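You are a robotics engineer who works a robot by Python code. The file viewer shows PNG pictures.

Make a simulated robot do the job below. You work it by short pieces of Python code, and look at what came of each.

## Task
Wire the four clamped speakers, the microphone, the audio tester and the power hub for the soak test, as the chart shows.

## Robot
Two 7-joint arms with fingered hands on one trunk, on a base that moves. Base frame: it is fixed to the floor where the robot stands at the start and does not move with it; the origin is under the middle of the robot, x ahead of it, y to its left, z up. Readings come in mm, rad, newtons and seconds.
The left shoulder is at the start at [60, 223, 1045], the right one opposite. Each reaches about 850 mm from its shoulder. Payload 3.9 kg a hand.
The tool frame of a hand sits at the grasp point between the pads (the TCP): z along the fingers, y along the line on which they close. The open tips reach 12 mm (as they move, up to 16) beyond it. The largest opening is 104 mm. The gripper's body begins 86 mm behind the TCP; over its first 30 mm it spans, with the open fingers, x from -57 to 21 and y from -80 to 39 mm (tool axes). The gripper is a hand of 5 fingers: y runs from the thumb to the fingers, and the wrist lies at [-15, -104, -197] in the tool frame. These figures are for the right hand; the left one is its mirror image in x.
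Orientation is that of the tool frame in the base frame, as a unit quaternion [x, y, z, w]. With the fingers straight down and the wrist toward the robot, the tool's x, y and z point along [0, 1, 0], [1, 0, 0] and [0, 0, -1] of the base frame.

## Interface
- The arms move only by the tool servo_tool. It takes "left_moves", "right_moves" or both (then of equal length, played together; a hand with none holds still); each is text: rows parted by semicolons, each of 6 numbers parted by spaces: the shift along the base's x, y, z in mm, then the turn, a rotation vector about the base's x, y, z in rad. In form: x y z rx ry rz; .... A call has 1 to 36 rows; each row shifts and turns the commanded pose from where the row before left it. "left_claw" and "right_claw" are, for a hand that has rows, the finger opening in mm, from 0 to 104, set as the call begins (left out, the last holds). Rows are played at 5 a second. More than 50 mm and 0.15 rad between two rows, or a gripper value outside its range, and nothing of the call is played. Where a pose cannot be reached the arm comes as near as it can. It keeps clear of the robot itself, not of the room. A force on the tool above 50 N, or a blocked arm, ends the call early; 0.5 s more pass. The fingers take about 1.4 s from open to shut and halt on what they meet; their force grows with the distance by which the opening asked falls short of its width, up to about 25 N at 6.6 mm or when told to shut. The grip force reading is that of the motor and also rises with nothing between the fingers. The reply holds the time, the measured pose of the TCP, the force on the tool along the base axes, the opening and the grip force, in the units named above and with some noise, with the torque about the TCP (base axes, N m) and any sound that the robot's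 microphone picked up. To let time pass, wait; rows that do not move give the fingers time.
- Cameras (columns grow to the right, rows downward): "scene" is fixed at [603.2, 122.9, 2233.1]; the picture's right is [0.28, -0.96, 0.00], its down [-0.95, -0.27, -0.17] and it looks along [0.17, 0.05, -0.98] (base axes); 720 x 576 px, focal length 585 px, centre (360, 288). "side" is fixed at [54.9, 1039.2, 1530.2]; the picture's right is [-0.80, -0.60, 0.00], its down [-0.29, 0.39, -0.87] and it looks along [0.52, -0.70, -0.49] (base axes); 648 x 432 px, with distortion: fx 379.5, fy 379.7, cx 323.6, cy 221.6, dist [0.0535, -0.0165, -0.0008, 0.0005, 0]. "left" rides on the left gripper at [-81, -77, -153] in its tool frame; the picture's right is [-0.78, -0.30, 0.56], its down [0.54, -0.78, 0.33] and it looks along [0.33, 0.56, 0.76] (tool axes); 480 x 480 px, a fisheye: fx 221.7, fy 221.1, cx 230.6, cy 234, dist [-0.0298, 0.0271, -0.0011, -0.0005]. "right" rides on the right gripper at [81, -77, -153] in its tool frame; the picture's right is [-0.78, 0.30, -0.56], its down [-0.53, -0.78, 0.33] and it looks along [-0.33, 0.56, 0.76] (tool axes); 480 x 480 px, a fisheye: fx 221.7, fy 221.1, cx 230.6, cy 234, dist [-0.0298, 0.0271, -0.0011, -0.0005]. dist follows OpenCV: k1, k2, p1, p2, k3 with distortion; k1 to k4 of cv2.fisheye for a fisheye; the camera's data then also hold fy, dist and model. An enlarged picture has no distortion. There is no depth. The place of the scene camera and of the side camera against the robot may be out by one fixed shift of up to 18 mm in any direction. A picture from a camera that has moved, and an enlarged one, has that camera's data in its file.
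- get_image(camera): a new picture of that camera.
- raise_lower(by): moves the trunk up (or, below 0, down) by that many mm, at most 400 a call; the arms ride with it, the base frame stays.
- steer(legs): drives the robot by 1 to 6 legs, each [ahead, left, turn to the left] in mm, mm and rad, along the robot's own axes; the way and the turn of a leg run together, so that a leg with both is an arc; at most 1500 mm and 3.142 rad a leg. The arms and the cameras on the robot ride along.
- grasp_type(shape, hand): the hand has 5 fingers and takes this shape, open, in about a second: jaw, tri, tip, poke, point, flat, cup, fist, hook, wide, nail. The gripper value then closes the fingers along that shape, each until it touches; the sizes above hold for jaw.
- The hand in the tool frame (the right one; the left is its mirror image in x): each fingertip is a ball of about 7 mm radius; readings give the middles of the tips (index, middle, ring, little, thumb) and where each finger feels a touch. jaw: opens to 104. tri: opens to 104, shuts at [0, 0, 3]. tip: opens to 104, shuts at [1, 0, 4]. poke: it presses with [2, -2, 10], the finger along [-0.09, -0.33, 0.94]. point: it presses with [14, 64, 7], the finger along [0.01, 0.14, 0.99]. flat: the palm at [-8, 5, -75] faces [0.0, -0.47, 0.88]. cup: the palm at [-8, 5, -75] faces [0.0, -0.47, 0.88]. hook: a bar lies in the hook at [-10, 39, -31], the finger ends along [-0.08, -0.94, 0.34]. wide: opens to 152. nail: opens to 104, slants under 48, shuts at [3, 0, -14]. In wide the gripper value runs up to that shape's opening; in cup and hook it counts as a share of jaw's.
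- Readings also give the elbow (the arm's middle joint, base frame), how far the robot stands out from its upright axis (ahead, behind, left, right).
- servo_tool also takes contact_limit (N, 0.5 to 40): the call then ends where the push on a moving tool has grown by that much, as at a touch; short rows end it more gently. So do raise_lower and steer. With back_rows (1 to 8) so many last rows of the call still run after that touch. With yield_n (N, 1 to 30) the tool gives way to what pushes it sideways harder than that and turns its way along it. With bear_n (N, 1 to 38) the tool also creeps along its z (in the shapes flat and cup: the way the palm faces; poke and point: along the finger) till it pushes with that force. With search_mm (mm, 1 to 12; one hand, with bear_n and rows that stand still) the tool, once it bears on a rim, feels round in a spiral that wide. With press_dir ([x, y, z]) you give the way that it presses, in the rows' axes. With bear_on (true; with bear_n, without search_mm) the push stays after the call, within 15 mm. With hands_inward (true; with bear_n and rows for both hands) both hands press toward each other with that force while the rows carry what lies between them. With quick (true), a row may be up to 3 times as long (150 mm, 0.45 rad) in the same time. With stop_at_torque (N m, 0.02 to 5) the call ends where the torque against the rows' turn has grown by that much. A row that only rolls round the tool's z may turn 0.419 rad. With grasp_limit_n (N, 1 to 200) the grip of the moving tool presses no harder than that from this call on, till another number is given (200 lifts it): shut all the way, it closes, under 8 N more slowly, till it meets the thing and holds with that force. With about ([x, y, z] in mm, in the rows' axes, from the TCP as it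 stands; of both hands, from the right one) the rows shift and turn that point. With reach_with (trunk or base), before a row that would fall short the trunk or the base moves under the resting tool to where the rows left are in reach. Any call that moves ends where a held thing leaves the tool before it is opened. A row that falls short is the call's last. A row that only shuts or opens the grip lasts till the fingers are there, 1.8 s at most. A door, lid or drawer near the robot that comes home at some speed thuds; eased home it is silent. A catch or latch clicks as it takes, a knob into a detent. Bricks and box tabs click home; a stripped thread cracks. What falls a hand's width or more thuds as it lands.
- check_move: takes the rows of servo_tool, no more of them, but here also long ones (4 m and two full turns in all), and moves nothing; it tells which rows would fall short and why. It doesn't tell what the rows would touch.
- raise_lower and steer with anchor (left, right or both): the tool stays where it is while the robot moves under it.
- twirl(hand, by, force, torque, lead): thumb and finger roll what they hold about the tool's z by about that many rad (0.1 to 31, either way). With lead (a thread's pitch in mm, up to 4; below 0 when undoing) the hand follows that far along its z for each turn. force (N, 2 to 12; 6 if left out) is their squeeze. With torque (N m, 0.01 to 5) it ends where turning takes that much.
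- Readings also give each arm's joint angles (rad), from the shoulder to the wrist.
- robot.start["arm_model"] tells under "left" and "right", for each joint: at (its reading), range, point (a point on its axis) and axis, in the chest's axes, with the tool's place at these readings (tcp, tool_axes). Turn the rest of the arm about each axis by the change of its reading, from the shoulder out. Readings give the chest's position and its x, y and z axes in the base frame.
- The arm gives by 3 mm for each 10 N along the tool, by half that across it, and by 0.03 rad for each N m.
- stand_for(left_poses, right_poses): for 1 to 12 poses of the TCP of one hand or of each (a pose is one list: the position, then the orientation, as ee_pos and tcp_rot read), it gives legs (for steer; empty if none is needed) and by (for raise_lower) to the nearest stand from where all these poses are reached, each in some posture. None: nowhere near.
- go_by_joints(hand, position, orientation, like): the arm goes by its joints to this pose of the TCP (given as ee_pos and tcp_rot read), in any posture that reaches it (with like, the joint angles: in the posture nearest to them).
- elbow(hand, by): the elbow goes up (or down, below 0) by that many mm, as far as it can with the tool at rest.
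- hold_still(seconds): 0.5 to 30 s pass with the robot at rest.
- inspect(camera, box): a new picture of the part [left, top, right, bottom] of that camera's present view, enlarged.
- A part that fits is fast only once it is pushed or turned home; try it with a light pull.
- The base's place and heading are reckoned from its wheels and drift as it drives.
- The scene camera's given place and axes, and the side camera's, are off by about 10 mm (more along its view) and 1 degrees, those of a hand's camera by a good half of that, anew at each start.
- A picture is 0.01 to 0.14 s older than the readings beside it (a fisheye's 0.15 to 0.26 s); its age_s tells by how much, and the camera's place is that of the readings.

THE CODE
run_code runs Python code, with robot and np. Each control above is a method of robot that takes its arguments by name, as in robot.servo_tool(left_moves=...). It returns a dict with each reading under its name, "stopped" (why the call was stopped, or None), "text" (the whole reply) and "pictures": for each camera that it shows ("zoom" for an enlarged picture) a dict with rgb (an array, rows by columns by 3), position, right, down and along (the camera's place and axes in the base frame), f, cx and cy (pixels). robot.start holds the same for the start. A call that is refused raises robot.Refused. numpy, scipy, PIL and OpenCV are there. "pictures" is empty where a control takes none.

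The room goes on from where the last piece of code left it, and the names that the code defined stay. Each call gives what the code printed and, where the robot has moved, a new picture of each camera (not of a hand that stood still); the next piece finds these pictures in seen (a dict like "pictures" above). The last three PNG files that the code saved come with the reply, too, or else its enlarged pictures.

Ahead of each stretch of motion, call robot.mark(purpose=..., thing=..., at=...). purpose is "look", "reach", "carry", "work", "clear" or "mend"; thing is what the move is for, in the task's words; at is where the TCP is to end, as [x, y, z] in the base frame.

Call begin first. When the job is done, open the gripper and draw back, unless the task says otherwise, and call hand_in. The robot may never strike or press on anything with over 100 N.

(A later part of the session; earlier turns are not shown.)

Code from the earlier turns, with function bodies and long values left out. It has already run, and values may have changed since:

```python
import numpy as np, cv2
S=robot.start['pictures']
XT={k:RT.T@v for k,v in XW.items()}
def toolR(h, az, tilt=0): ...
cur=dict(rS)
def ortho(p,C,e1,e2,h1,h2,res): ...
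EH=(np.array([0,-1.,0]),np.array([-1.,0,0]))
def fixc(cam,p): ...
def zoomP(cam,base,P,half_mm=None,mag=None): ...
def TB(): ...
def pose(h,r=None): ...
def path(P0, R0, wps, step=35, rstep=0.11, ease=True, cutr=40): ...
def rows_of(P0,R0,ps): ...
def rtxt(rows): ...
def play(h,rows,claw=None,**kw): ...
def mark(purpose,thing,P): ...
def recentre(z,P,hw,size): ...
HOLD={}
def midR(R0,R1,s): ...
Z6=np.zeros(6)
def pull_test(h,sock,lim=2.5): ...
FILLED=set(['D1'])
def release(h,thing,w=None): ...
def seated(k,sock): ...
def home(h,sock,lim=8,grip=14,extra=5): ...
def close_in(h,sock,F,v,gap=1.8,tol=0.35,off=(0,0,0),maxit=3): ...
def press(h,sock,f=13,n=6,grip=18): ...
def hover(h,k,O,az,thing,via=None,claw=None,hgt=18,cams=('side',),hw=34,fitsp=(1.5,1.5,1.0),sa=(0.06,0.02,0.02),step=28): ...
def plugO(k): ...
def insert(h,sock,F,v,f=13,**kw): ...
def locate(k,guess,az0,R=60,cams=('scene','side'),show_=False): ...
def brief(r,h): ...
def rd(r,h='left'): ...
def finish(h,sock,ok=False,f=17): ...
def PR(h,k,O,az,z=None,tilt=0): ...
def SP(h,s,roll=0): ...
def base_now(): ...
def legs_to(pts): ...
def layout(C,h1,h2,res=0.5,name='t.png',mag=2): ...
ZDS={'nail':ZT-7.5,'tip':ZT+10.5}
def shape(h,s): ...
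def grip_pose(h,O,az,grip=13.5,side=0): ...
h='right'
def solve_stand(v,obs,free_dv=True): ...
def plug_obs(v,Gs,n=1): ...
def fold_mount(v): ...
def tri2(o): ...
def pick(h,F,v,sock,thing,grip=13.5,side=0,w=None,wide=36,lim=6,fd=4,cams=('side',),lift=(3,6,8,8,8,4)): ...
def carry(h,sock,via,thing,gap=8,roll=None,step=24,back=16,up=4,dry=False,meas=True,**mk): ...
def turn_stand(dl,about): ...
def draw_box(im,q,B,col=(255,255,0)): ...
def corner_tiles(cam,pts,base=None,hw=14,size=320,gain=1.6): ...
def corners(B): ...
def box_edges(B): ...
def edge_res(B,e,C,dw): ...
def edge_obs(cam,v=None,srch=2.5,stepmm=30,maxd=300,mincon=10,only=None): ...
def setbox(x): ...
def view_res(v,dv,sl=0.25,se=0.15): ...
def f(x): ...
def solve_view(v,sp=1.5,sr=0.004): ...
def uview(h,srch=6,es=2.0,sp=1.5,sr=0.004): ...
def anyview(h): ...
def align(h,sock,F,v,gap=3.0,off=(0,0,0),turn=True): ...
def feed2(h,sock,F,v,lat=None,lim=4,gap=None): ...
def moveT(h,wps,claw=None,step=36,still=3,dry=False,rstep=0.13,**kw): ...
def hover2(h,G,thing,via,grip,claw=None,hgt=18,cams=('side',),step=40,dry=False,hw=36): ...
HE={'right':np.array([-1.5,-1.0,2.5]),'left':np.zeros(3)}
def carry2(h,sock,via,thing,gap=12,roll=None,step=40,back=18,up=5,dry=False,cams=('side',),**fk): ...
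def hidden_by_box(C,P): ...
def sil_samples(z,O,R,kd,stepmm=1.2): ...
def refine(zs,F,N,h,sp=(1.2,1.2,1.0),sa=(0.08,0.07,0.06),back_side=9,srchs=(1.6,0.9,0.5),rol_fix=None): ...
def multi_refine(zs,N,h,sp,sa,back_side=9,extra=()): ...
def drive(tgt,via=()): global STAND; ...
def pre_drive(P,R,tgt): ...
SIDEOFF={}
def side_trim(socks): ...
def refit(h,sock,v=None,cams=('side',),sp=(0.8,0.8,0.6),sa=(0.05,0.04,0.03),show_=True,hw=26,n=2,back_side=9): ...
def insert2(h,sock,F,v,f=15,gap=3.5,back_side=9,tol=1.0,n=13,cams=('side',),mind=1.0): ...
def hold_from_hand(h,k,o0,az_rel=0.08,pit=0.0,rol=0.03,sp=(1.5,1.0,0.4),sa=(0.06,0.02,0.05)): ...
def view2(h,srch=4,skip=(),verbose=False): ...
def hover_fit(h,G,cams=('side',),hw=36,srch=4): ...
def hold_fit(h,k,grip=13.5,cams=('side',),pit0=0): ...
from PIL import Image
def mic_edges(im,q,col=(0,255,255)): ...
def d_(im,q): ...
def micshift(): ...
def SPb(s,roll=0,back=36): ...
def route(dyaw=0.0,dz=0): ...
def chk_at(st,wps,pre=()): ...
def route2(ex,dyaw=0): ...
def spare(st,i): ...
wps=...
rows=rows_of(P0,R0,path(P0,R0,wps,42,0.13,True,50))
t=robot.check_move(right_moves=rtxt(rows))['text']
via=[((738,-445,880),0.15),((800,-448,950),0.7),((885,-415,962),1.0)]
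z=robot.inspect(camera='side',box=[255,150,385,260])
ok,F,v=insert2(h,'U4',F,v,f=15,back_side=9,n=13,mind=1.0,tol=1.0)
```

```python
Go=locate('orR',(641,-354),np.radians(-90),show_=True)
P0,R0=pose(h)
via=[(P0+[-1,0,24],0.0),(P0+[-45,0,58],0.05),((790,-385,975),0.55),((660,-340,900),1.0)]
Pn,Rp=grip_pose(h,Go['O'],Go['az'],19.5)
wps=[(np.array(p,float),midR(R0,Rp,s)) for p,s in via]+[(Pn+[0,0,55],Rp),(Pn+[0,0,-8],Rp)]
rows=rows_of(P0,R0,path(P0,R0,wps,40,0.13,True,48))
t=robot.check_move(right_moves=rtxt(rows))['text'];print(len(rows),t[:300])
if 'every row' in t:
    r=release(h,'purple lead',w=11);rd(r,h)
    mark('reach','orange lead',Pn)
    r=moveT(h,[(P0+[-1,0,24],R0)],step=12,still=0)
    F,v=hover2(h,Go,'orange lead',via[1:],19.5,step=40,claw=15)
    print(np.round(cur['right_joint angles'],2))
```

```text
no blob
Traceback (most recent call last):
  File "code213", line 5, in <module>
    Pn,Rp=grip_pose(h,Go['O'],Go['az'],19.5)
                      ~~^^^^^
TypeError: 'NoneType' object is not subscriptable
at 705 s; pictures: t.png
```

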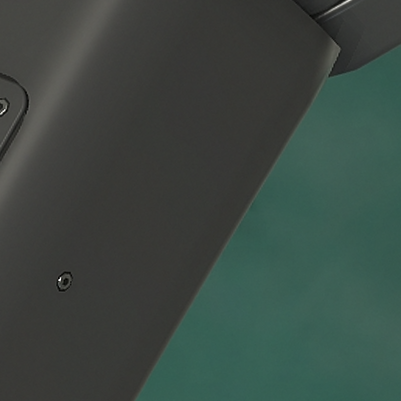

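```python
Go=dict(k='orR',O=np.array([640.5,-353.8,805.5]),az=np.radians(-89.7),pit=0.0,rol=0.0)
Pn,Rp=grip_pose(h,Go['O'],Go['az'],19.5)
wps=[(np.array(p,float),midR(R0,Rp,s)) for p,s in via]+[(Pn+[0,0,55],Rp),(Pn+[0,0,-8],Rp)]
rows=rows_of(P0,R0,path(P0,R0,wps,40,0.13,True,48))
t=robot.check_move(right_moves=rtxt(rows))['text'];print(len(rows),t[:300])
if 'every row' in t:
    r=release(h,'purple lead',w=12);rd(r,h)
    F,v=hover2(h,Go,'orange lead',via,19.5,step=40,hgt=20)
    print(np.round(cur['right_joint angles'],2))
```

```text
19 every row is in reach
right fingertips at the last pose, as now bent (base frame): [[708.0, -144.0, 797.0], [713.0, -130.0, 844.0], [711.0, -113.0, 850.0], [707.0, -101.0, 855.0], [721.0, -138.0, 800.0]]
t 705.8   P [ 992.9 -412.   918. ] az -0.5 pitch -1.0 roll 0.8 F [ 0.3 -0.4 -0.2] w 13.4 gf 0.0 margin 0.49 j3 elbow [ 710. -266. 1248.]
18 rows every row is in reach
t 710.2   P [ 639.6 -329.8  813.5] az -89.7 pitch 0.3 roll -0.0 F [0.4 0.3 0.9] w 13.4 gf 0.1 margin 0.12 j3 elbow [ 568. -389. 1245.]
no landmarks
no landmarks
view: no landmarks
 plug O [ 641.9 -352.9  805.5] tip [ 641.81 -366.46  805.48] az -90.3 pit -0.1 rol 0.0 score 41
 expected [ 640.5 -353.8  805.5] weak True handerr [ 0.7 -0.3  1.2]
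[ 1.57  2.22 -2.45  1.66 -1.36  1.29  0.34]
at 710 s; pictures: scene, right, side, t.png
```

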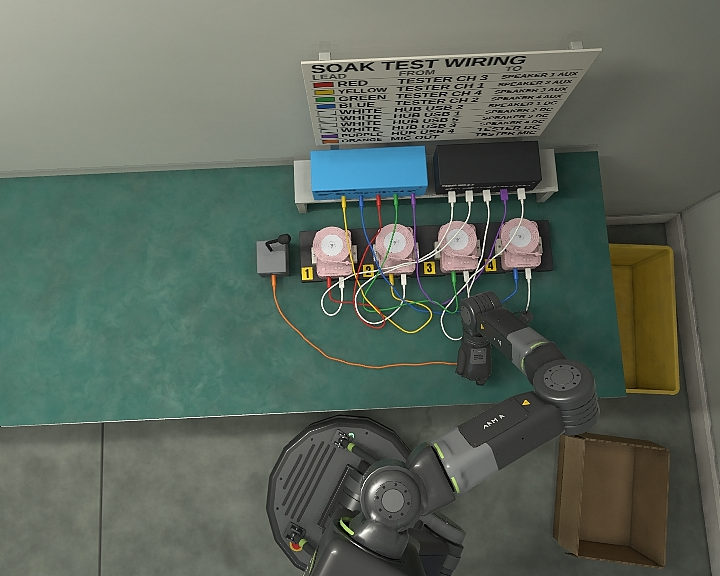

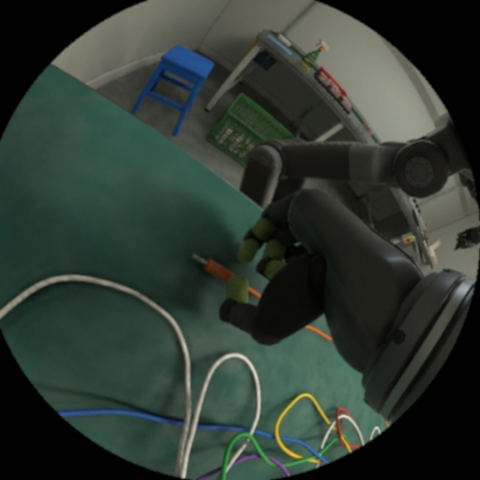

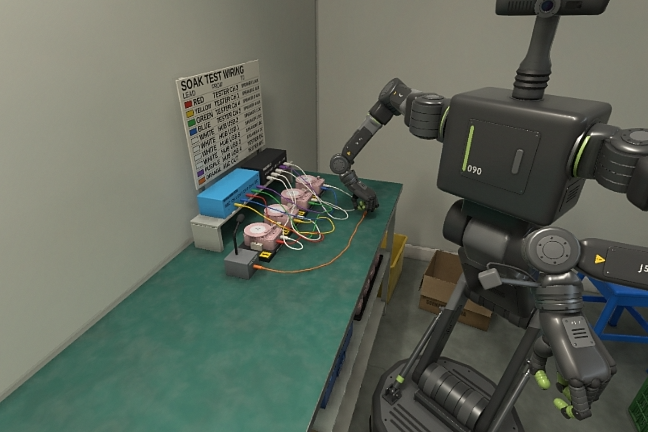

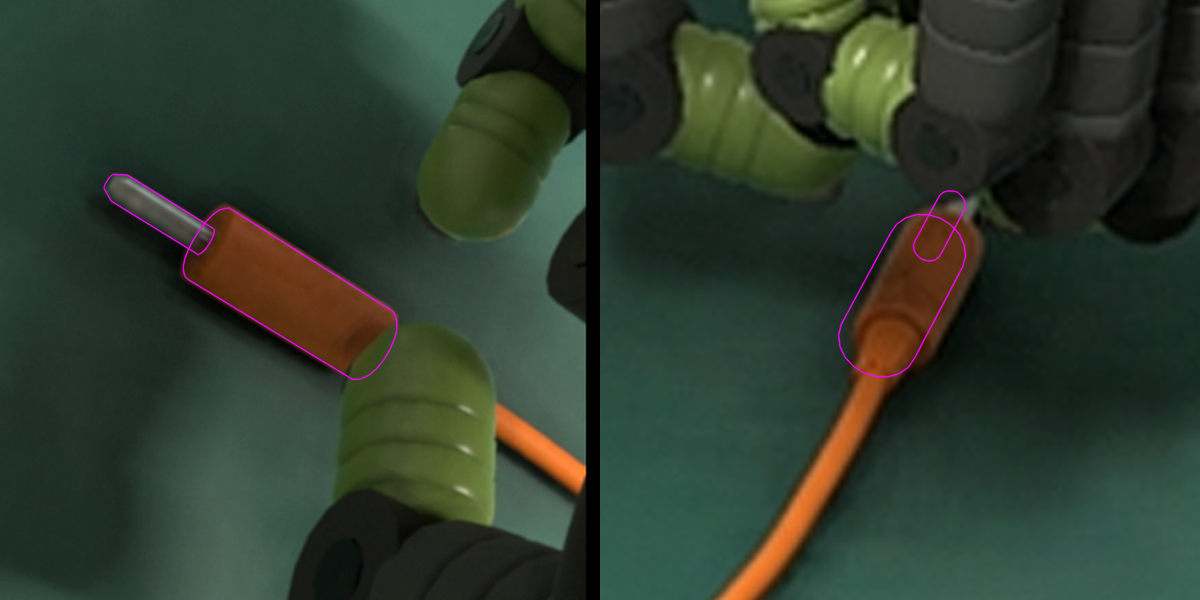

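```python
Fm=dict(F);Fm['O']=F['O']+[-0.7,-0.4,0]
print(ZDS)
out=pick(h,Fm,v,'MIC','orange lead',grip=19.5,w=13.4,lim=6)
print(out is not None, HOLD[h])
```

```text
{'nail': 792.7, 'tip': 810.7}
t 712.0   P [ 640.5 -331.   796.5] az -90.6 pitch -0.4 roll -0.1 F [-0.4 -0.3 -0.4] w 13.4 gf 0.0 margin 0.07 j3 elbow [ 572. -389. 1232.]
t 713.6   P [ 639.5 -331.1  791.7] az -90.6 pitch -0.2 roll 0.1 F [-0.8 -0.1  6.2] w 12.6 gf 0.0 margin 0.05 j3 elbow [ 570. -387. 1228.]
    mean force: [-0.49, -0.09, 1.77] touch: [[5.7, 15.7, -6.7], -, -, -, -]
t 715.4   P [ 640.1 -330.8  791.5] az -90.6 pitch -0.4 roll 0.0 F [-0.4 -0.7  2.8] w 6.9 gf 6.0 margin 0.05 j3 elbow [ 570. -387. 1228.]
    mean force: [-0.27, -0.68, 2.15] touch: [[3.7, 7.2, -10.1], -, -, -, [3.1, -6.5, -14.3]]
t 717.3   P [ 641.3 -331.3  829.1] az -90.6 pitch -0.4 roll 0.0 F [0.5 0.1 0. ] w 6.4 gf 6.0 margin 0.21 j3 elbow [ 557. -389. 1258.]
    mean force: [-0.45, 0.05, -0.14] touch: [[3.1, 3.9, -13.2], -, -, -, [2.7, -5.6, -12.8]]
no landmarks
no landmarks
view: no landmarks
 plug O [ 644.8 -353.9  840.1] tip [ 645.08 -367.51  839.95] az -88.8 pit -0.5 rol 0.0 score 41
 hold [ 22.1  -2.3 -11.5] [ 1.7 -0.5  0. ]
True {'o': array([ 22.067,  -2.346, -11.509]), 'R': array([[ 1.   , -0.03 , -0.001],
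       [-0.03 , -1.   , -0.004],
       [-0.001,  0.004, -1.   ]]), 'k': 'orR', 'D': {'body': (4.8,), 'L': 25.5, 'metal': (1.75,), 'ml': 13.6, 'ch': 1.5}}
at 717 s; pictures: scene, right, side, t.png
```

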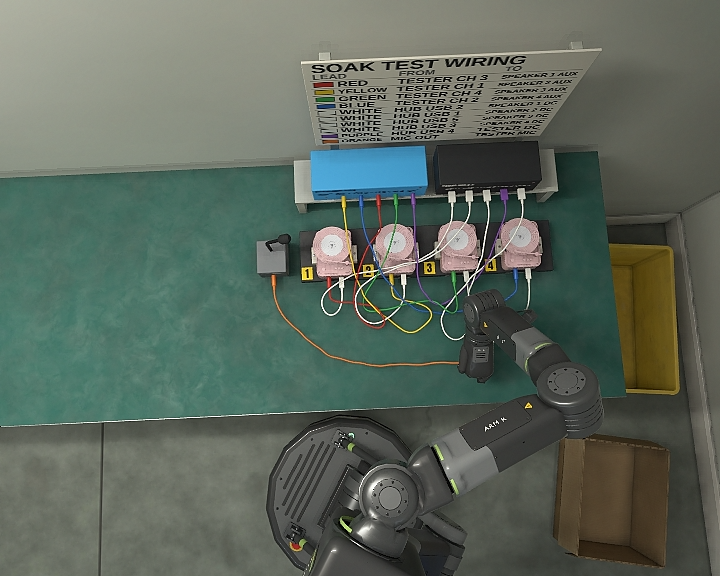

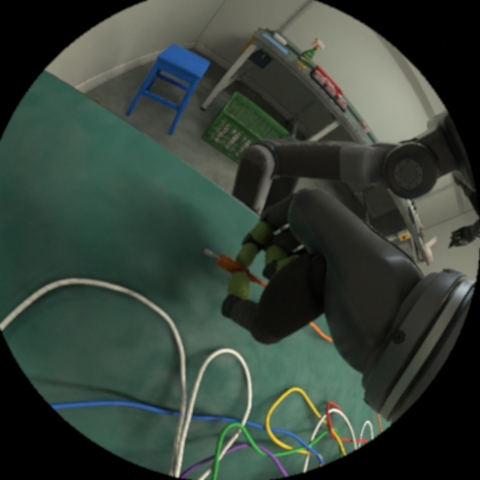

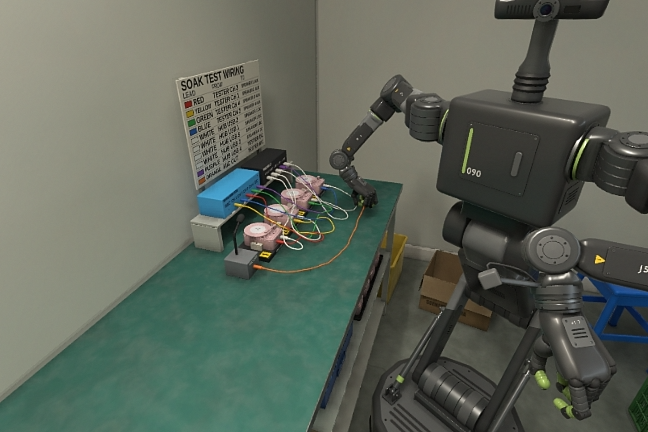

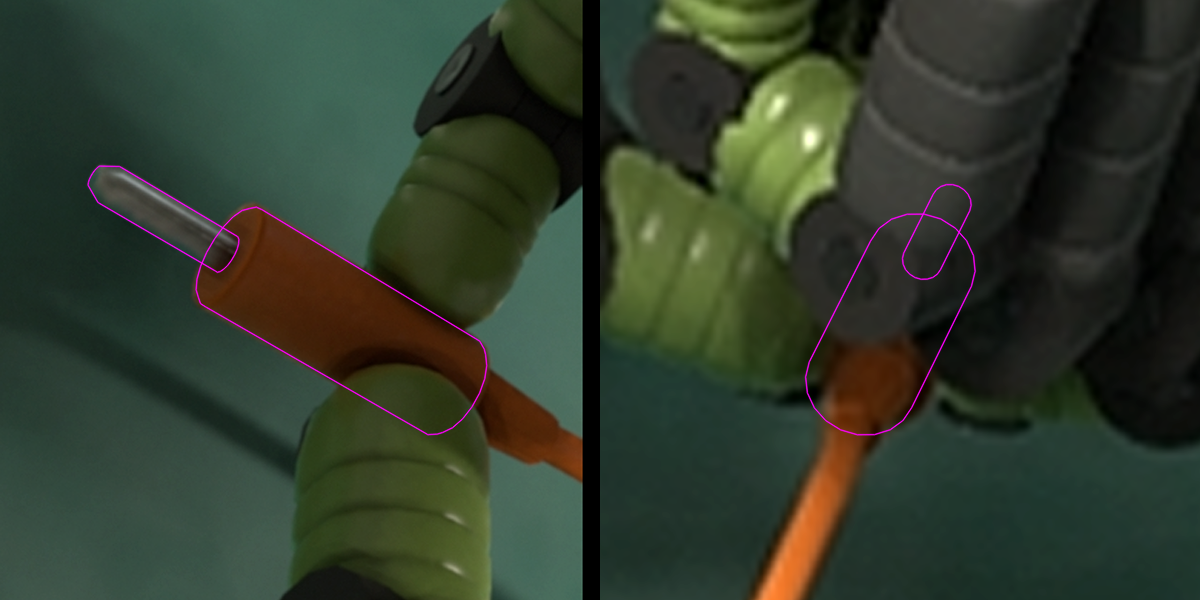

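```python
via=[((700,-255,925),0.45),((815,-80,980),1.0),((895,-12,972),1.0)]
F,v=carry2(h,'MIC',via,'orange lead',gap=18,roll=0.03,step=36,back_side=-6,sa=(0.08,0.06,0.01),sp=(1.0,1.0,0.7))
print(np.round(cur['right_joint angles'],2))
```

```text
21 rows every row is in reach
t 723.2   P [976.1  -0.1 914.2] az -1.4 pitch 0.4 roll 1.7 F [-0.7 -0.3  0.4] w 6.3 gf 6.0 margin 0.24 j6 elbow [ 756.  -91. 1203.]
    mean force: [0.13, 0.02, -0.13] touch: [[1.7, 3.9, -12.2], -, -, -, [2.6, -4.9, -13.2]]
view n 5 dv [ 1.8  0.6 -0.2 -2.6  4.7 -4.3] res med 0.08 max 0.13 
 uview lm 5 edges FFFFFFFBBBBBBB dv [ 2.8  0.2 -3.3  1.6 -0.2 -5. ] bad 0 sd [0.3 0.4 0.1]
 handerr [-1.1  1.   4.1]
  q [(34.0, [0.0, 0.0, 0.0]), (34.0, [-0.0, -0.0, -0.0]), (34.0, [0.0, 0.0, 0.0]), (34.0, [0.0, 0.0, 0.1])]
 moved in hand [ 0.4 -0.  -0.4] | tip-socket [-18.85   0.32  -1.1 ] az -0.3 pit -1.2 rol -1.7 [(68, 70), (5, 5)]
[ 1.28  1.07 -1.61  0.88 -1.92  1.77 -0.68]
at 723 s; pictures: scene, right, side, t.png
```

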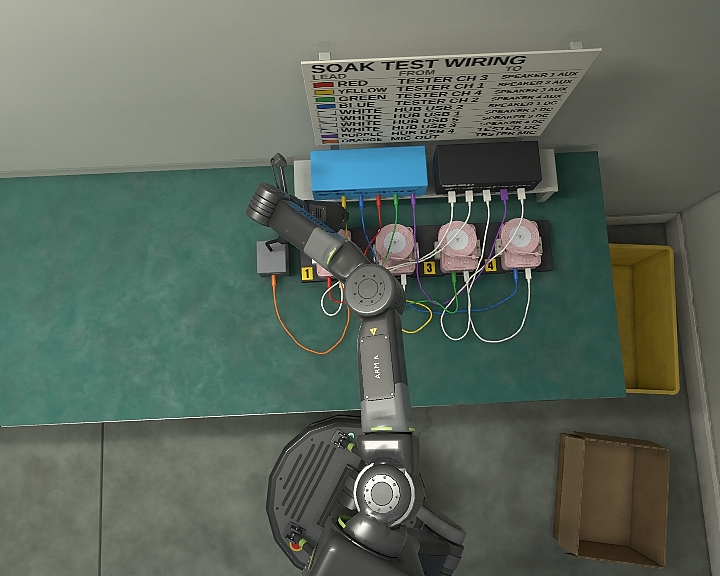

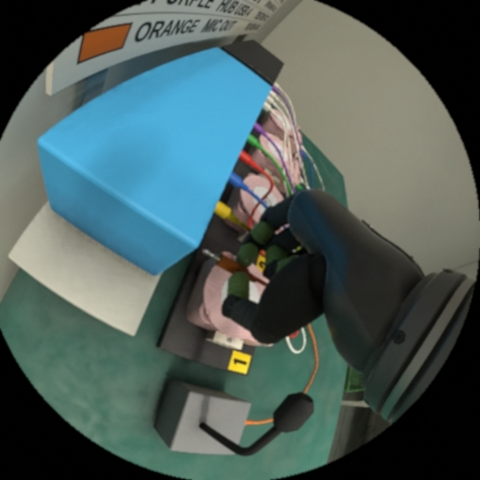

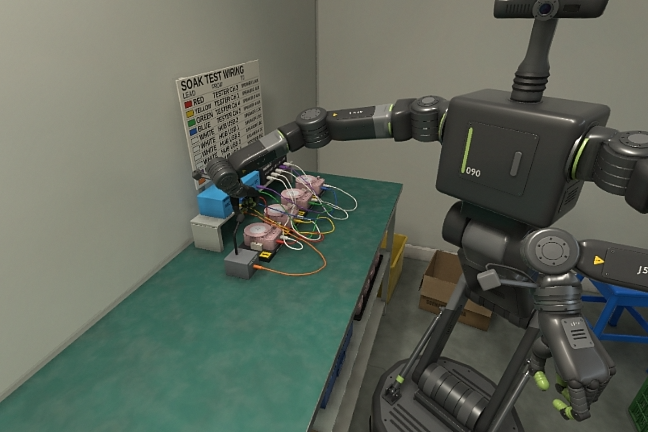

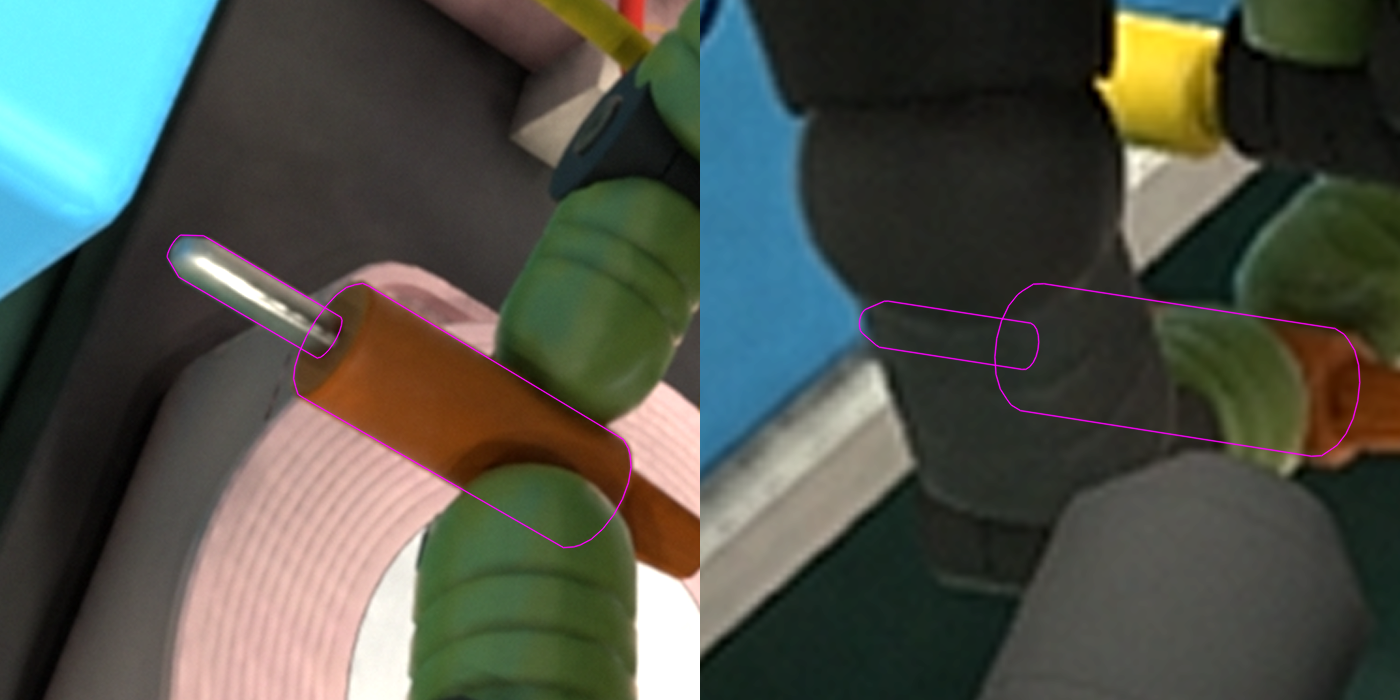

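```python
align(h,'MIC',F,v,gap=3.2,off=(0,0.2,0.5))
F,v=refit(h,'MIC',sp=(0.6,0.6,0.6),sa=(0.03,0.03,0.04),back_side=-8)
print(robot.check_move(right_moves=rtxt([np.r_[TB()[0].T@[30,0,0],0,0,0]]))['text'][:200])
```

```text
t 724.7   P [993.3   0.1 914.7] az -1.4 pitch 0.4 roll 1.7 F [-0.6  0.1  0.5] w 5.4 gf 6.5 margin 0.26 j6 elbow [ 756.  -73. 1203.]
view n 5 dv [ 1.   0.3  0.  -0.9  2.7 -3. ] res med 0.10 max 0.15 
 uview lm 5 edges FFFFFFFBBBBBBB dv [ 1.6 -0.3 -2.5  1.8 -0.5 -3.6] bad 0 sd [0.3 0.4 0.1]
  q [(12.7, [0.0, 0.0, 0.0]), (12.5, [-0.0, -0.1, -0.2]), (12.5, [-0.0, -0.2, -0.1]), (12.4, [-0.1, -0.2, -0.0])]
 moved in hand [0.5 0.2 0.3] | tip-socket [-2.58 -0.08  0.35] az -0.5 pit -0.4 rol -1.6 [(27, 27), (2, 2)]
every row is in reach
right fingertips at the last pose, as now bent (base frame): [[996.0, 283.0, 929.0], [980.0, 291.0, 974.0], [964.0, 289.0, 980.0], [952.0, 287.0, 985.0], [990.0, 302.0, 931.0]]
at 725 s; pictures: scene, right, side, t.png
```

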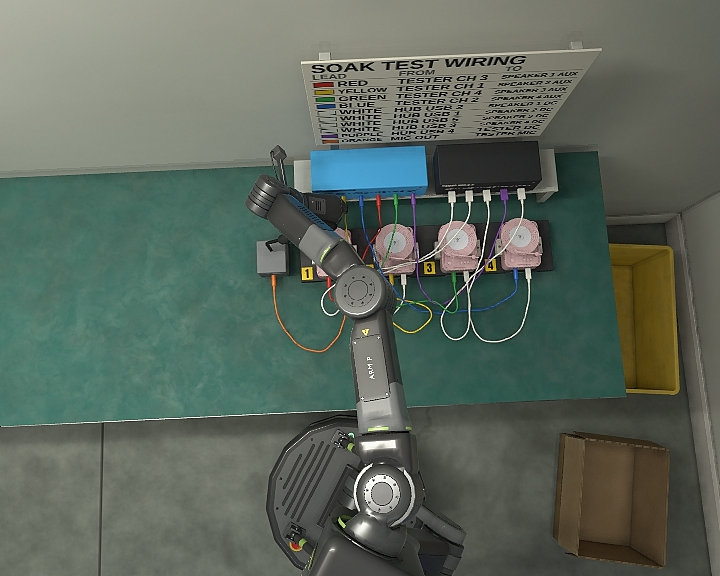

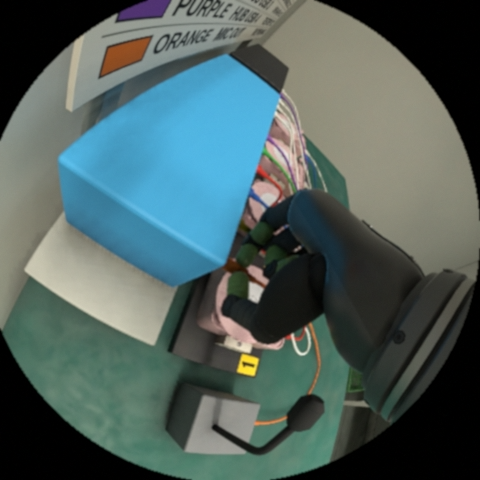

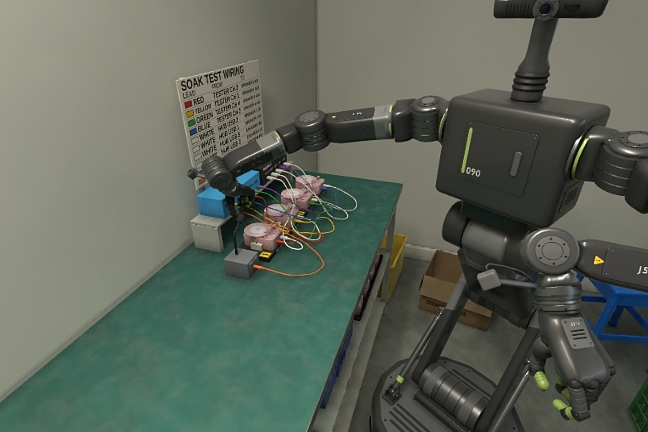

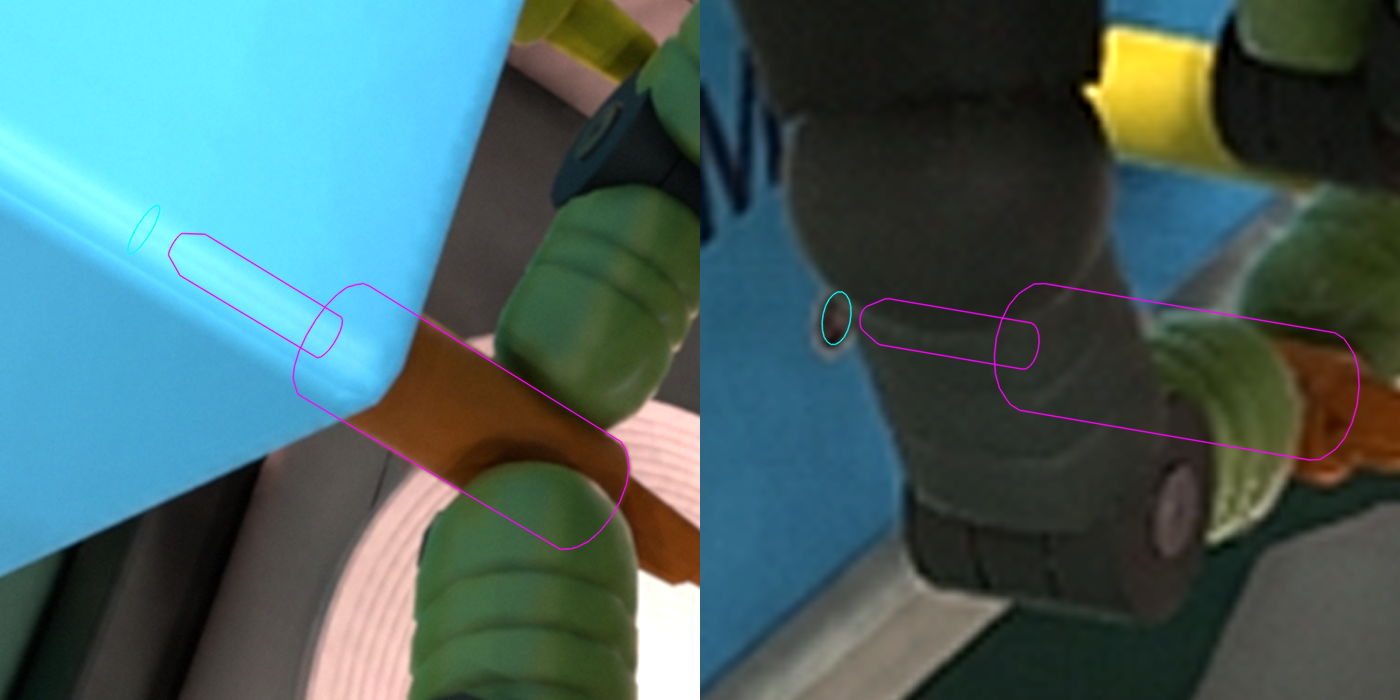

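```python
dep,sn=feed2(h,'MIC',F,v,lat=(0,0,0))
if dep>4:
    ok=press(h,'MIC',19,n=13,grip=25) or sn
    print('snap',ok)
    if ok: d,f_=pull_test(h,'MIC',1.5)
```

```text
t 727.4 stopped in row 11 (right hand): the force on the tool change  P [1003.5   -0.2  915.1] az -1.4 pitch 0.5 roll 1.6 F [ 0.4 -0.6  0.6] w 4.6 gf 5.8 margin 0.28 j6 elbow [ 753.  -59. 1198.]
    touch: [[3.7, 3.8, -12.2], -, -, -, [3.8, -5.2, -12.3]]
depth by hand 7.6
t 730.4  heard: snap  P [1014.8    1.1  916.6] az -1.5 pitch 0.3 roll 1.8 F [-17.   -1.7  -0.1] w 2.4 gf 25.1 margin 0.32 j6 elbow [ 747.  -30. 1193.]
    mean force: [-10.82, -4.22, -0.58] touch: [[1.6, 4.0, -10.7], -, -, -, [-0.6, -4.5, -12.0]]
to home -5.3
snap True
t 731.6   P [1011.7    0.1  914.5] az -1.4 pitch 0.5 roll 1.7 F [5.3 1.3 1.1] w 2.8 gf 25.0 margin 0.30 j6 elbow [ 751.  -49. 1199.]
    mean force: [-1.99, -0.11, 0.48] touch: [[1.1, 3.7, -10.8], -, -, -, [1.3, -4.7, -11.7]]
pull: moved -3.1 force 5.3
at 732 s; pictures: scene, right, side
```

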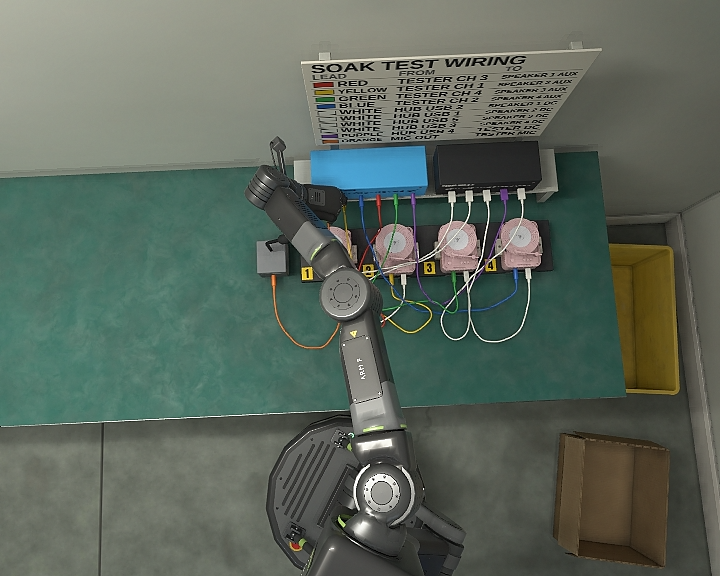

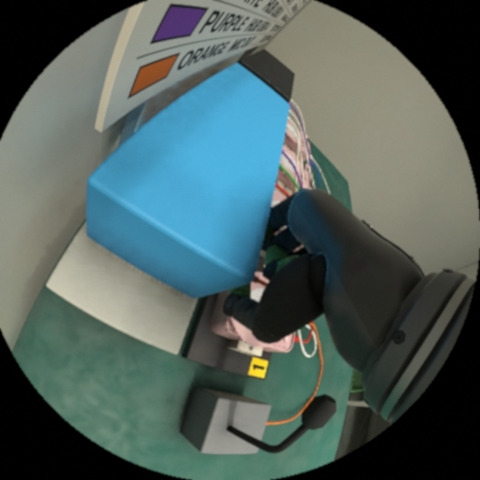

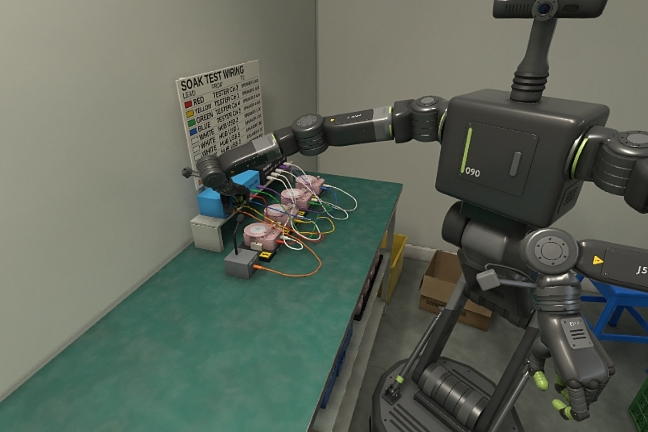

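```python
FILLED.add('MIC')
P0,R0=pose(h);Rend=toolR(h,np.radians(-25),0);Pend=np.array([620,-300,1010.])
w1=[(P0+[-2,0,24],R0),(P0+[-45,-6,62],R0),(np.array([880,-40,1005.]),R0)]
w2=[(np.array([760,-170,1015.]),midR(R0,Rend,0.6)),(Pend,Rend)]
rows=rows_of(P0,R0,path(P0,R0,w1+w2,42,0.13,True,50))
t=robot.check_move(right_moves=rtxt(rows))['text'];print(len(rows),t[:300])
if 'every row' in t:
    r=release(h,'orange lead',w=13.5);rd(r,h)
    mark('clear','orange lead',Pend)
    cum=np.cumsum(np.array(rows)[:,2]);k=int(np.argmax(cum>70))+1
    r=play(h,rows[:k]);
    r=play(h,rows[k:]+[Z6]*2,claw=70);rd(r,h)
```

```text
16 right hand would fall short: row 7, 8, 9, 10, 11, 12, 13, 14, 15, 16 (row 7: joint 3, 6 at its end (1 is at the shoulder); short by 28.0 mm and 0.035 rad; another posture of the arm reaches the last pose; with reach_with the robot looks for a place from which the rows are in reach)
right fingertips
at 732 s; pictures: scene, side
```

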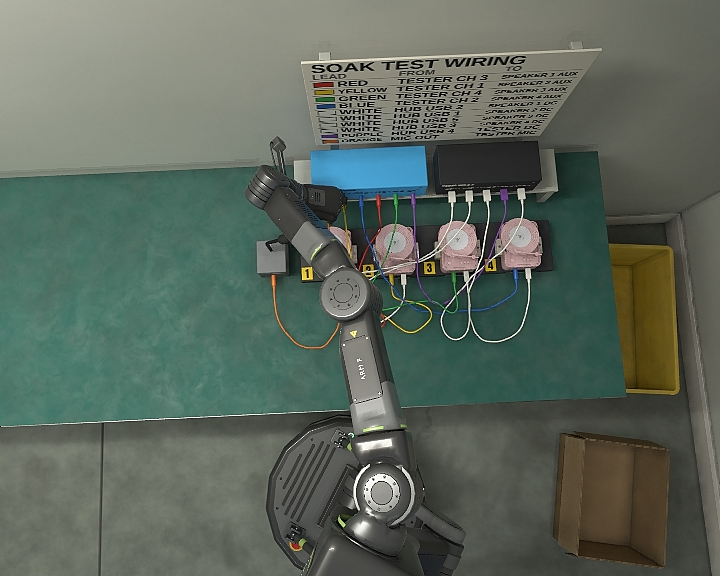

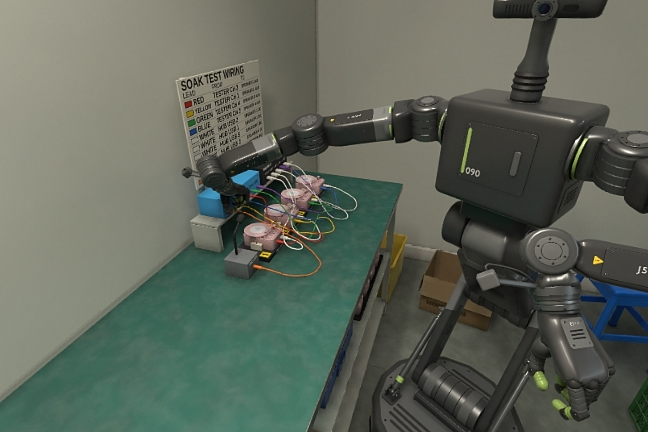

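```python
Rend=toolR(h,np.radians(-65),0);Pend=np.array([630,-360,925.])
w=[(P0+[-2,0,24],R0),(P0+[-45,-6,55],R0),(np.array([890,-20,974.]),R0),(np.array([810,-95,975.]),midR(R0,Rend,0.1)),(np.array([700,-260,940.]),midR(R0,Rend,0.7)),(Pend,Rend)]
rows=rows_of(P0,R0,path(P0,R0,w,42,0.13,True,50))
t=robot.check_move(right_moves=rtxt(rows))['text'];print(len(rows),t[:300])
if 'every row' in t:
    r=release(h,'orange lead',w=13.5);rd(r,h)
    mark('clear','orange lead',Pend)
    cum=np.cumsum(np.linalg.norm(np.array(rows)[:,:3],axis=1));k=int(np.argmax(cum>230))+1
    r=play(h,rows[:k])
    if not r['stopped']: r=play(h,rows[k:]+[Z6]*2,claw=70)
    rd(r,h)
```

```text
17 every row is in reach
right fingertips at the last pose, as now bent (base frame): [[709.0, -175.0, 939.0], [708.0, -159.0, 985.0], [699.0, -145.0, 991.0], [692.0, -136.0, 996.0], [721.0, -162.0, 942.0]]
t 732.5   P [1011.2    1.3  915.1] az -1.5 pitch 0.2 roll 1.7 F [-0.9  0.7  0.4] w 10.2 gf 0.0 margin 0.30 j6 elbow [ 751.  -45. 1194.]
    touch: [[2.6, 34.9, -12.8], -, -, -, -]
t 735.3   P [822.9 -84.4 975.3] az -6.7 pitch 0.5 roll 1.4 F [-0.7  0.5  0.1] w 13.6 gf 0.0 margin 0.04 j6 elbow [ 723. -250. 1253.]
t 738.5   P [ 630.2 -358.8  924.8] az -65.3 pitch -0.2 roll -0.1 F [ 0.7  0.2 -0.2] w 70.5 gf 0.0 margin 0.16 j2 elbow [ 527. -399. 1340.]
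    mean force: [-0.1, 0.02, -0.03]
at 739 s; pictures: scene, right, side
```

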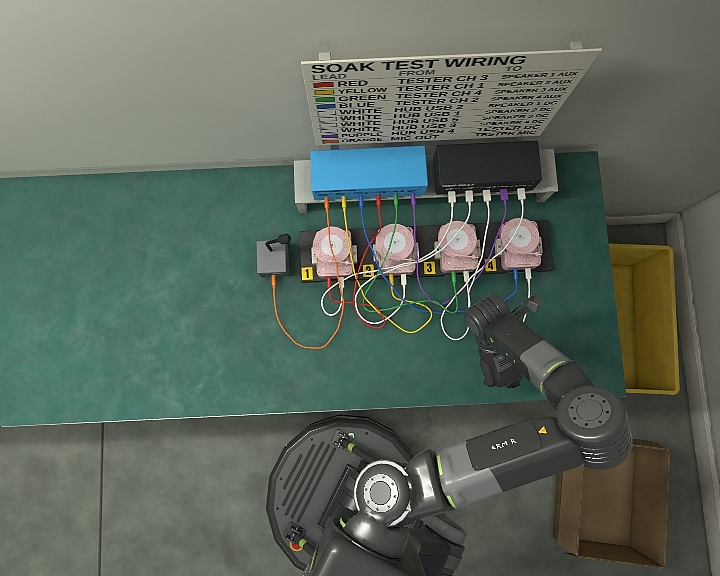

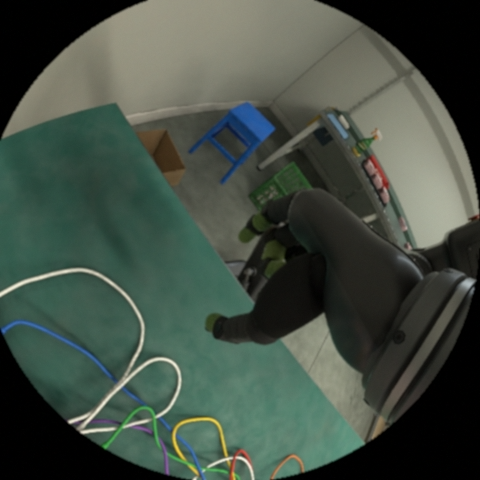

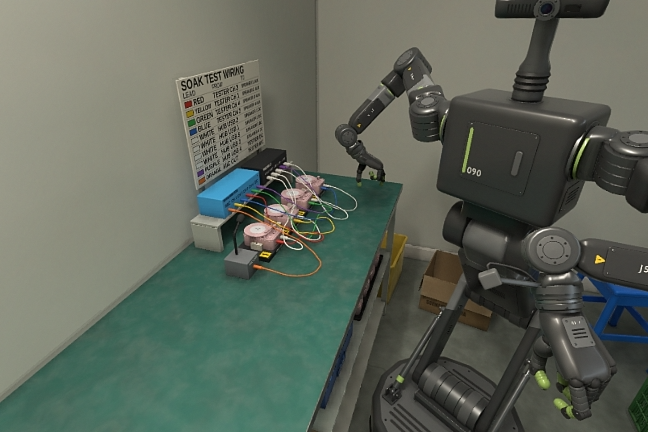

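```python
pairs=[('reR','A1'),('yeR','A2'),('grR','A3'),('blR','A4'),('w1C','D1'),('w2C','D2'),('w3C','D3'),('w4C','D4'),('orL','MO'),('orR','MIC'),('yeL','CH1'),('blL','CH2'),('reL','CH3'),('grL','CH4'),('puL','TDC'),('w2A','U1'),('w1A','U2'),('w4A','U3'),('puR','U4'),('w3A','U5')]
SE={}
for k,s in pairs:
    try: SE[s]=seated(k,s)
    except Exception as e: print(s,repr(e))
z=robot.inspect(camera='scene',box=[295,35,610,160]);Image.fromarray(z['pictures']['zoom']['rgb']).resize((1260,1008)).save('c.png') if False else Image.fromarray(z['pictures']['zoom']['rgb']).save('c.png')
layout((880,-180,850),400,230,0.5,name='t.png',mag=2)
z=robot.inspect(camera='side',box=[190,140,370,285]);im=Image.fromarray(z['pictures']['zoom']['rgb']);im.resize((im.width*2,im.height*2),Image.LANCZOS).save('z.png')
```

```text
A1 shoulder-socket [0.01 0.02 0.24] score 61
A2 shoulder-socket [ 0.35 -0.08  0.12] score 49
A3 shoulder-socket [-0.15 -0.03  0.31] score 51
A4 shoulder-socket [-0.1   0.49  0.39] score 42
D1 shoulder-socket [-1.31 -0.25 -0.03] score 65
D2 shoulder-socket [-0.95  0.11  0.16] score 93
D3 shoulder-socket [-0.63 -0.15  0.19] score 82
D4 shoulder-socket [-0.87  0.25  0.41] score 98
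MO shoulder-socket [ 0.36 -0.12 -0.22] score 54
MIC shoulder-socket [-0.13 -0.49  0.18] score 56
CH1 shoulder-socket [-0.01 -0.29  0.18] score 53
CH2 shoulder-socket [ 0.52 -0.15 -0.24] score 41
CH3 shoulder-socket [ 0.   -0.1   0.03] score 62
CH4 shoulder-socket [-0.19 -0.34  0.3 ] score 45
TDC shoulder-socket [-0.18 -0.24 -0.31] score 75
U1 shoulder-socket [-0.58  0.11  0.1 ] score 102
U2 shoulder-socket [-0.6   0.03 -0.03] score 99
U3 shoulder-socket [-0.67 -0.23  0.04] score 101
U4 shoulder-socket [-0.78 -0.22  0.88] score 62
U5 shoulder-socket [-0.66 -0.14  0.16] score 95
at 739 s; pictures: c.png, t.png, z.png
```

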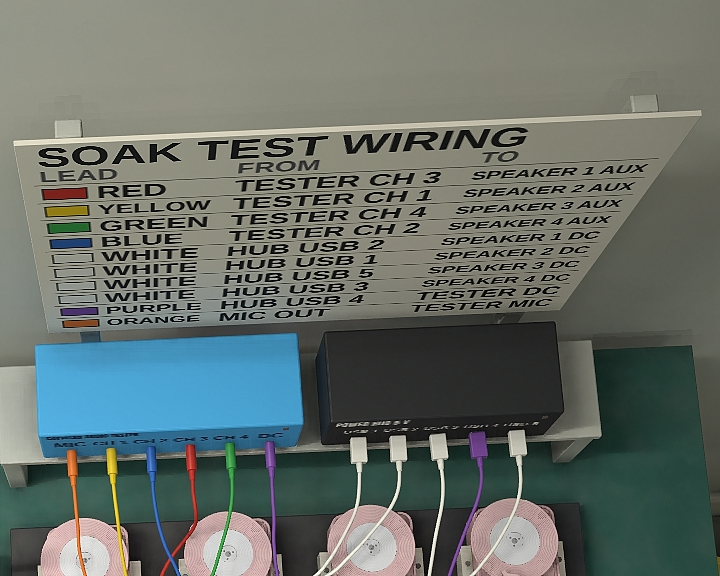

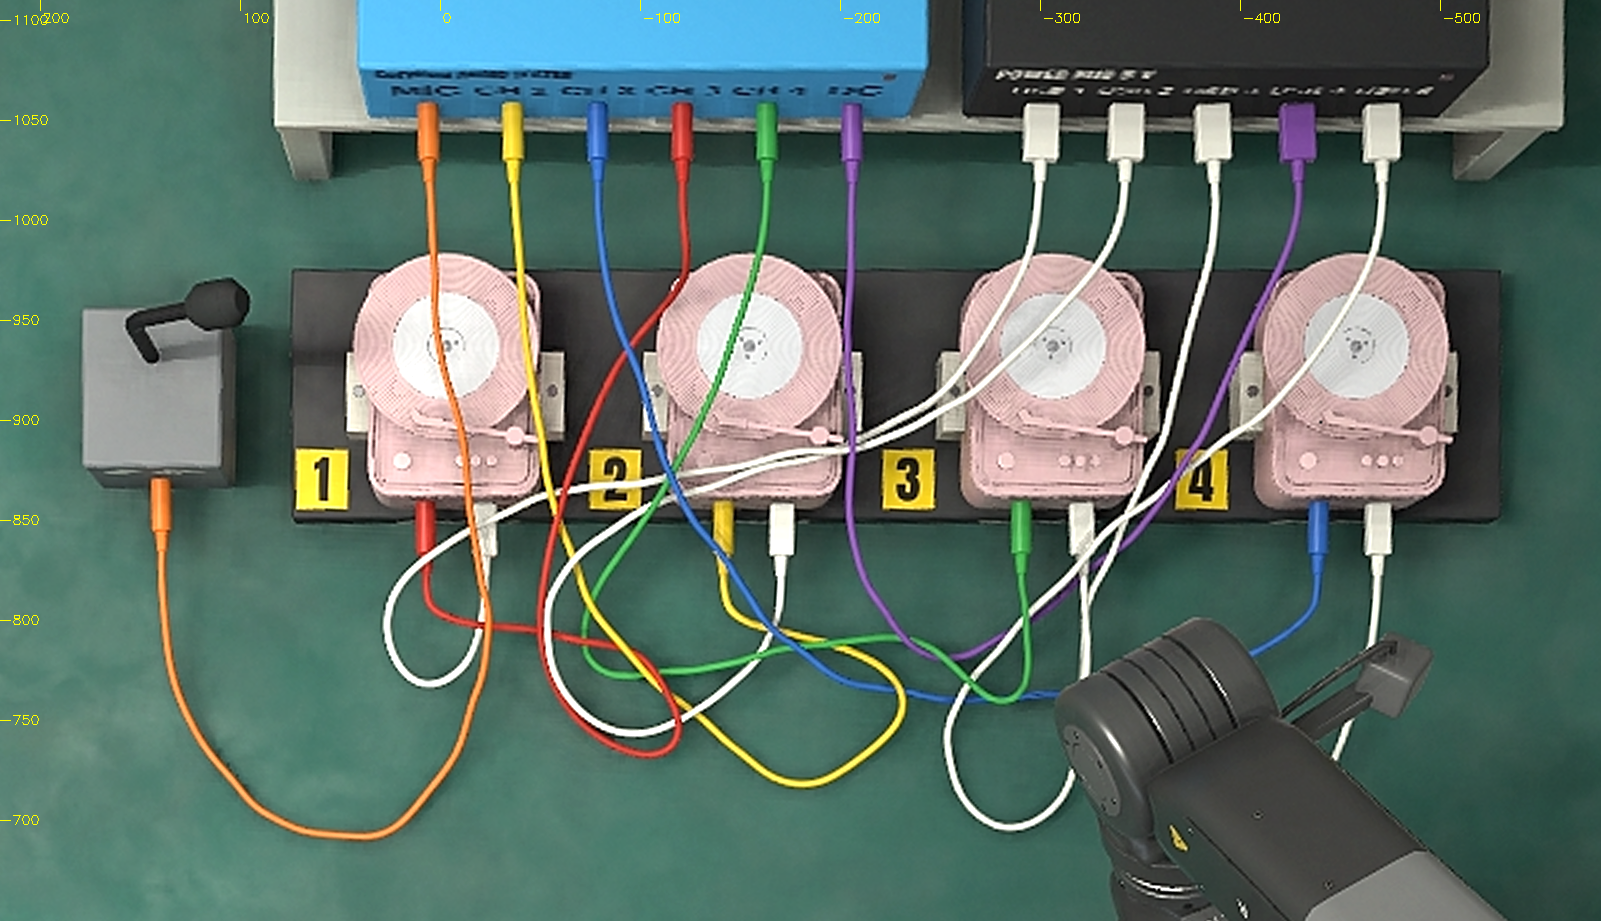

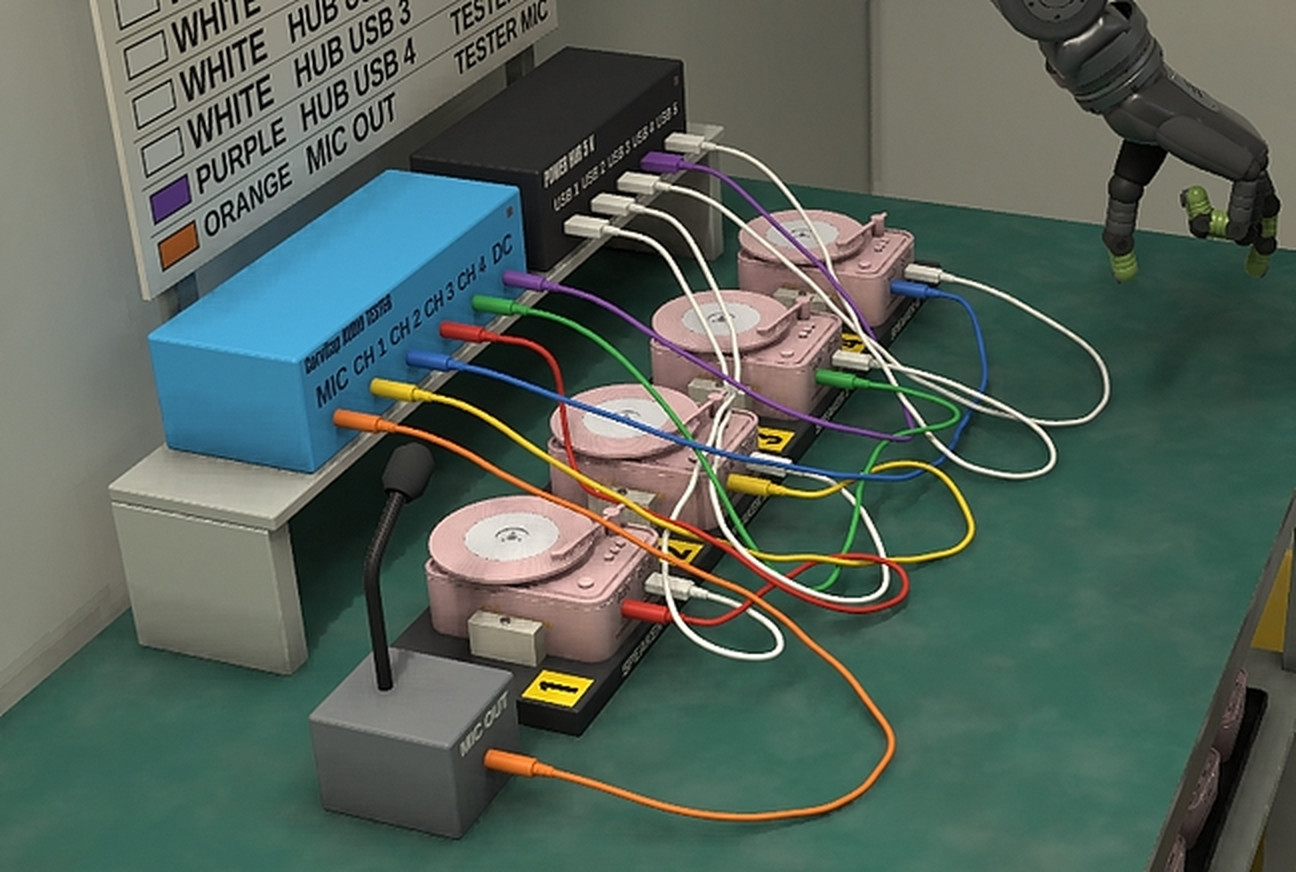

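```python
C1=np.array([878,-170,872.])
z=fixc('scene',zoomP('scene',fixc('scene',S['scene']),C1,mag=6));im1,_=ortho(z,C1,*EH,130,50,0.17)
Image.fromarray(im1).save('t.png')
z2=fixc('side',zoomP('side',fixc('side',S['side']),C1,mag=6));im=Image.fromarray(z2['rgb']);im.resize((im.width*2,im.height*2),Image.LANCZOS).save('z.png')
rowsS=[];rowsT=[]
for s in ['D1','D2','D3','D4']:
    Cq=XT[s]+[-8,0,0]
    a_=fixc('side',zoomP('side',fixc('side',S['side']),Cq,mag=6));rowsS.append(recentre(a_,Cq,20,400)['rgb'])
    b_=fixc('scene',zoomP('scene',fixc('scene',S['scene']),Cq,mag=6));rowsT.append(ortho(b_,Cq,*EH,20,20,0.1)[0][:400,:400])
Image.fromarray(np.vstack([np.hstack(rowsS),np.hstack(rowsT)]).astype(np.uint8)).save('t2.png')
print({s:XT[s].round(2) for s in ['D1','D2','D3','D4','A1','A2','A3','A4']})
print({s:SE[s][0]['O'].round(2) for s in ['D1','D2','D3','D4','A1','A2','A3','A4']})
```

```text
{'D1': array([860.68, -21.95, 840.93]), 'D2': array([ 860.59, -171.8 ,  840.92]), 'D3': array([ 860.65, -321.8 ,  840.97]), 'D4': array([ 860.7 , -471.75,  840.91]), 'A1': array([860.72,   7.79, 841.02]), 'A2': array([ 860.59, -141.89,  841.01]), 'A3': array([ 860.52, -291.83,  841.  ]), 'A4': array([ 860.54, -441.74,  840.98])}
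{'D1': array([859.37, -22.2 , 840.9 ]), 'D2': array([ 859.64, -171.7 ,  841.08]), 'D3': array([ 860.02, -321.96,  841.16]), 'D4': array([ 859.82, -471.5 ,  841.33]), 'A1': array([860.73,   7.81, 841.26]), 'A2': array([ 860.94, -141.97,  841.13]), 'A3': array([ 860.37, -291.85,  841.32]), 'A4': array([ 860.43, -441.25,  841.38])}
at 739 s; pictures: t.png, z.png, t2.png
```

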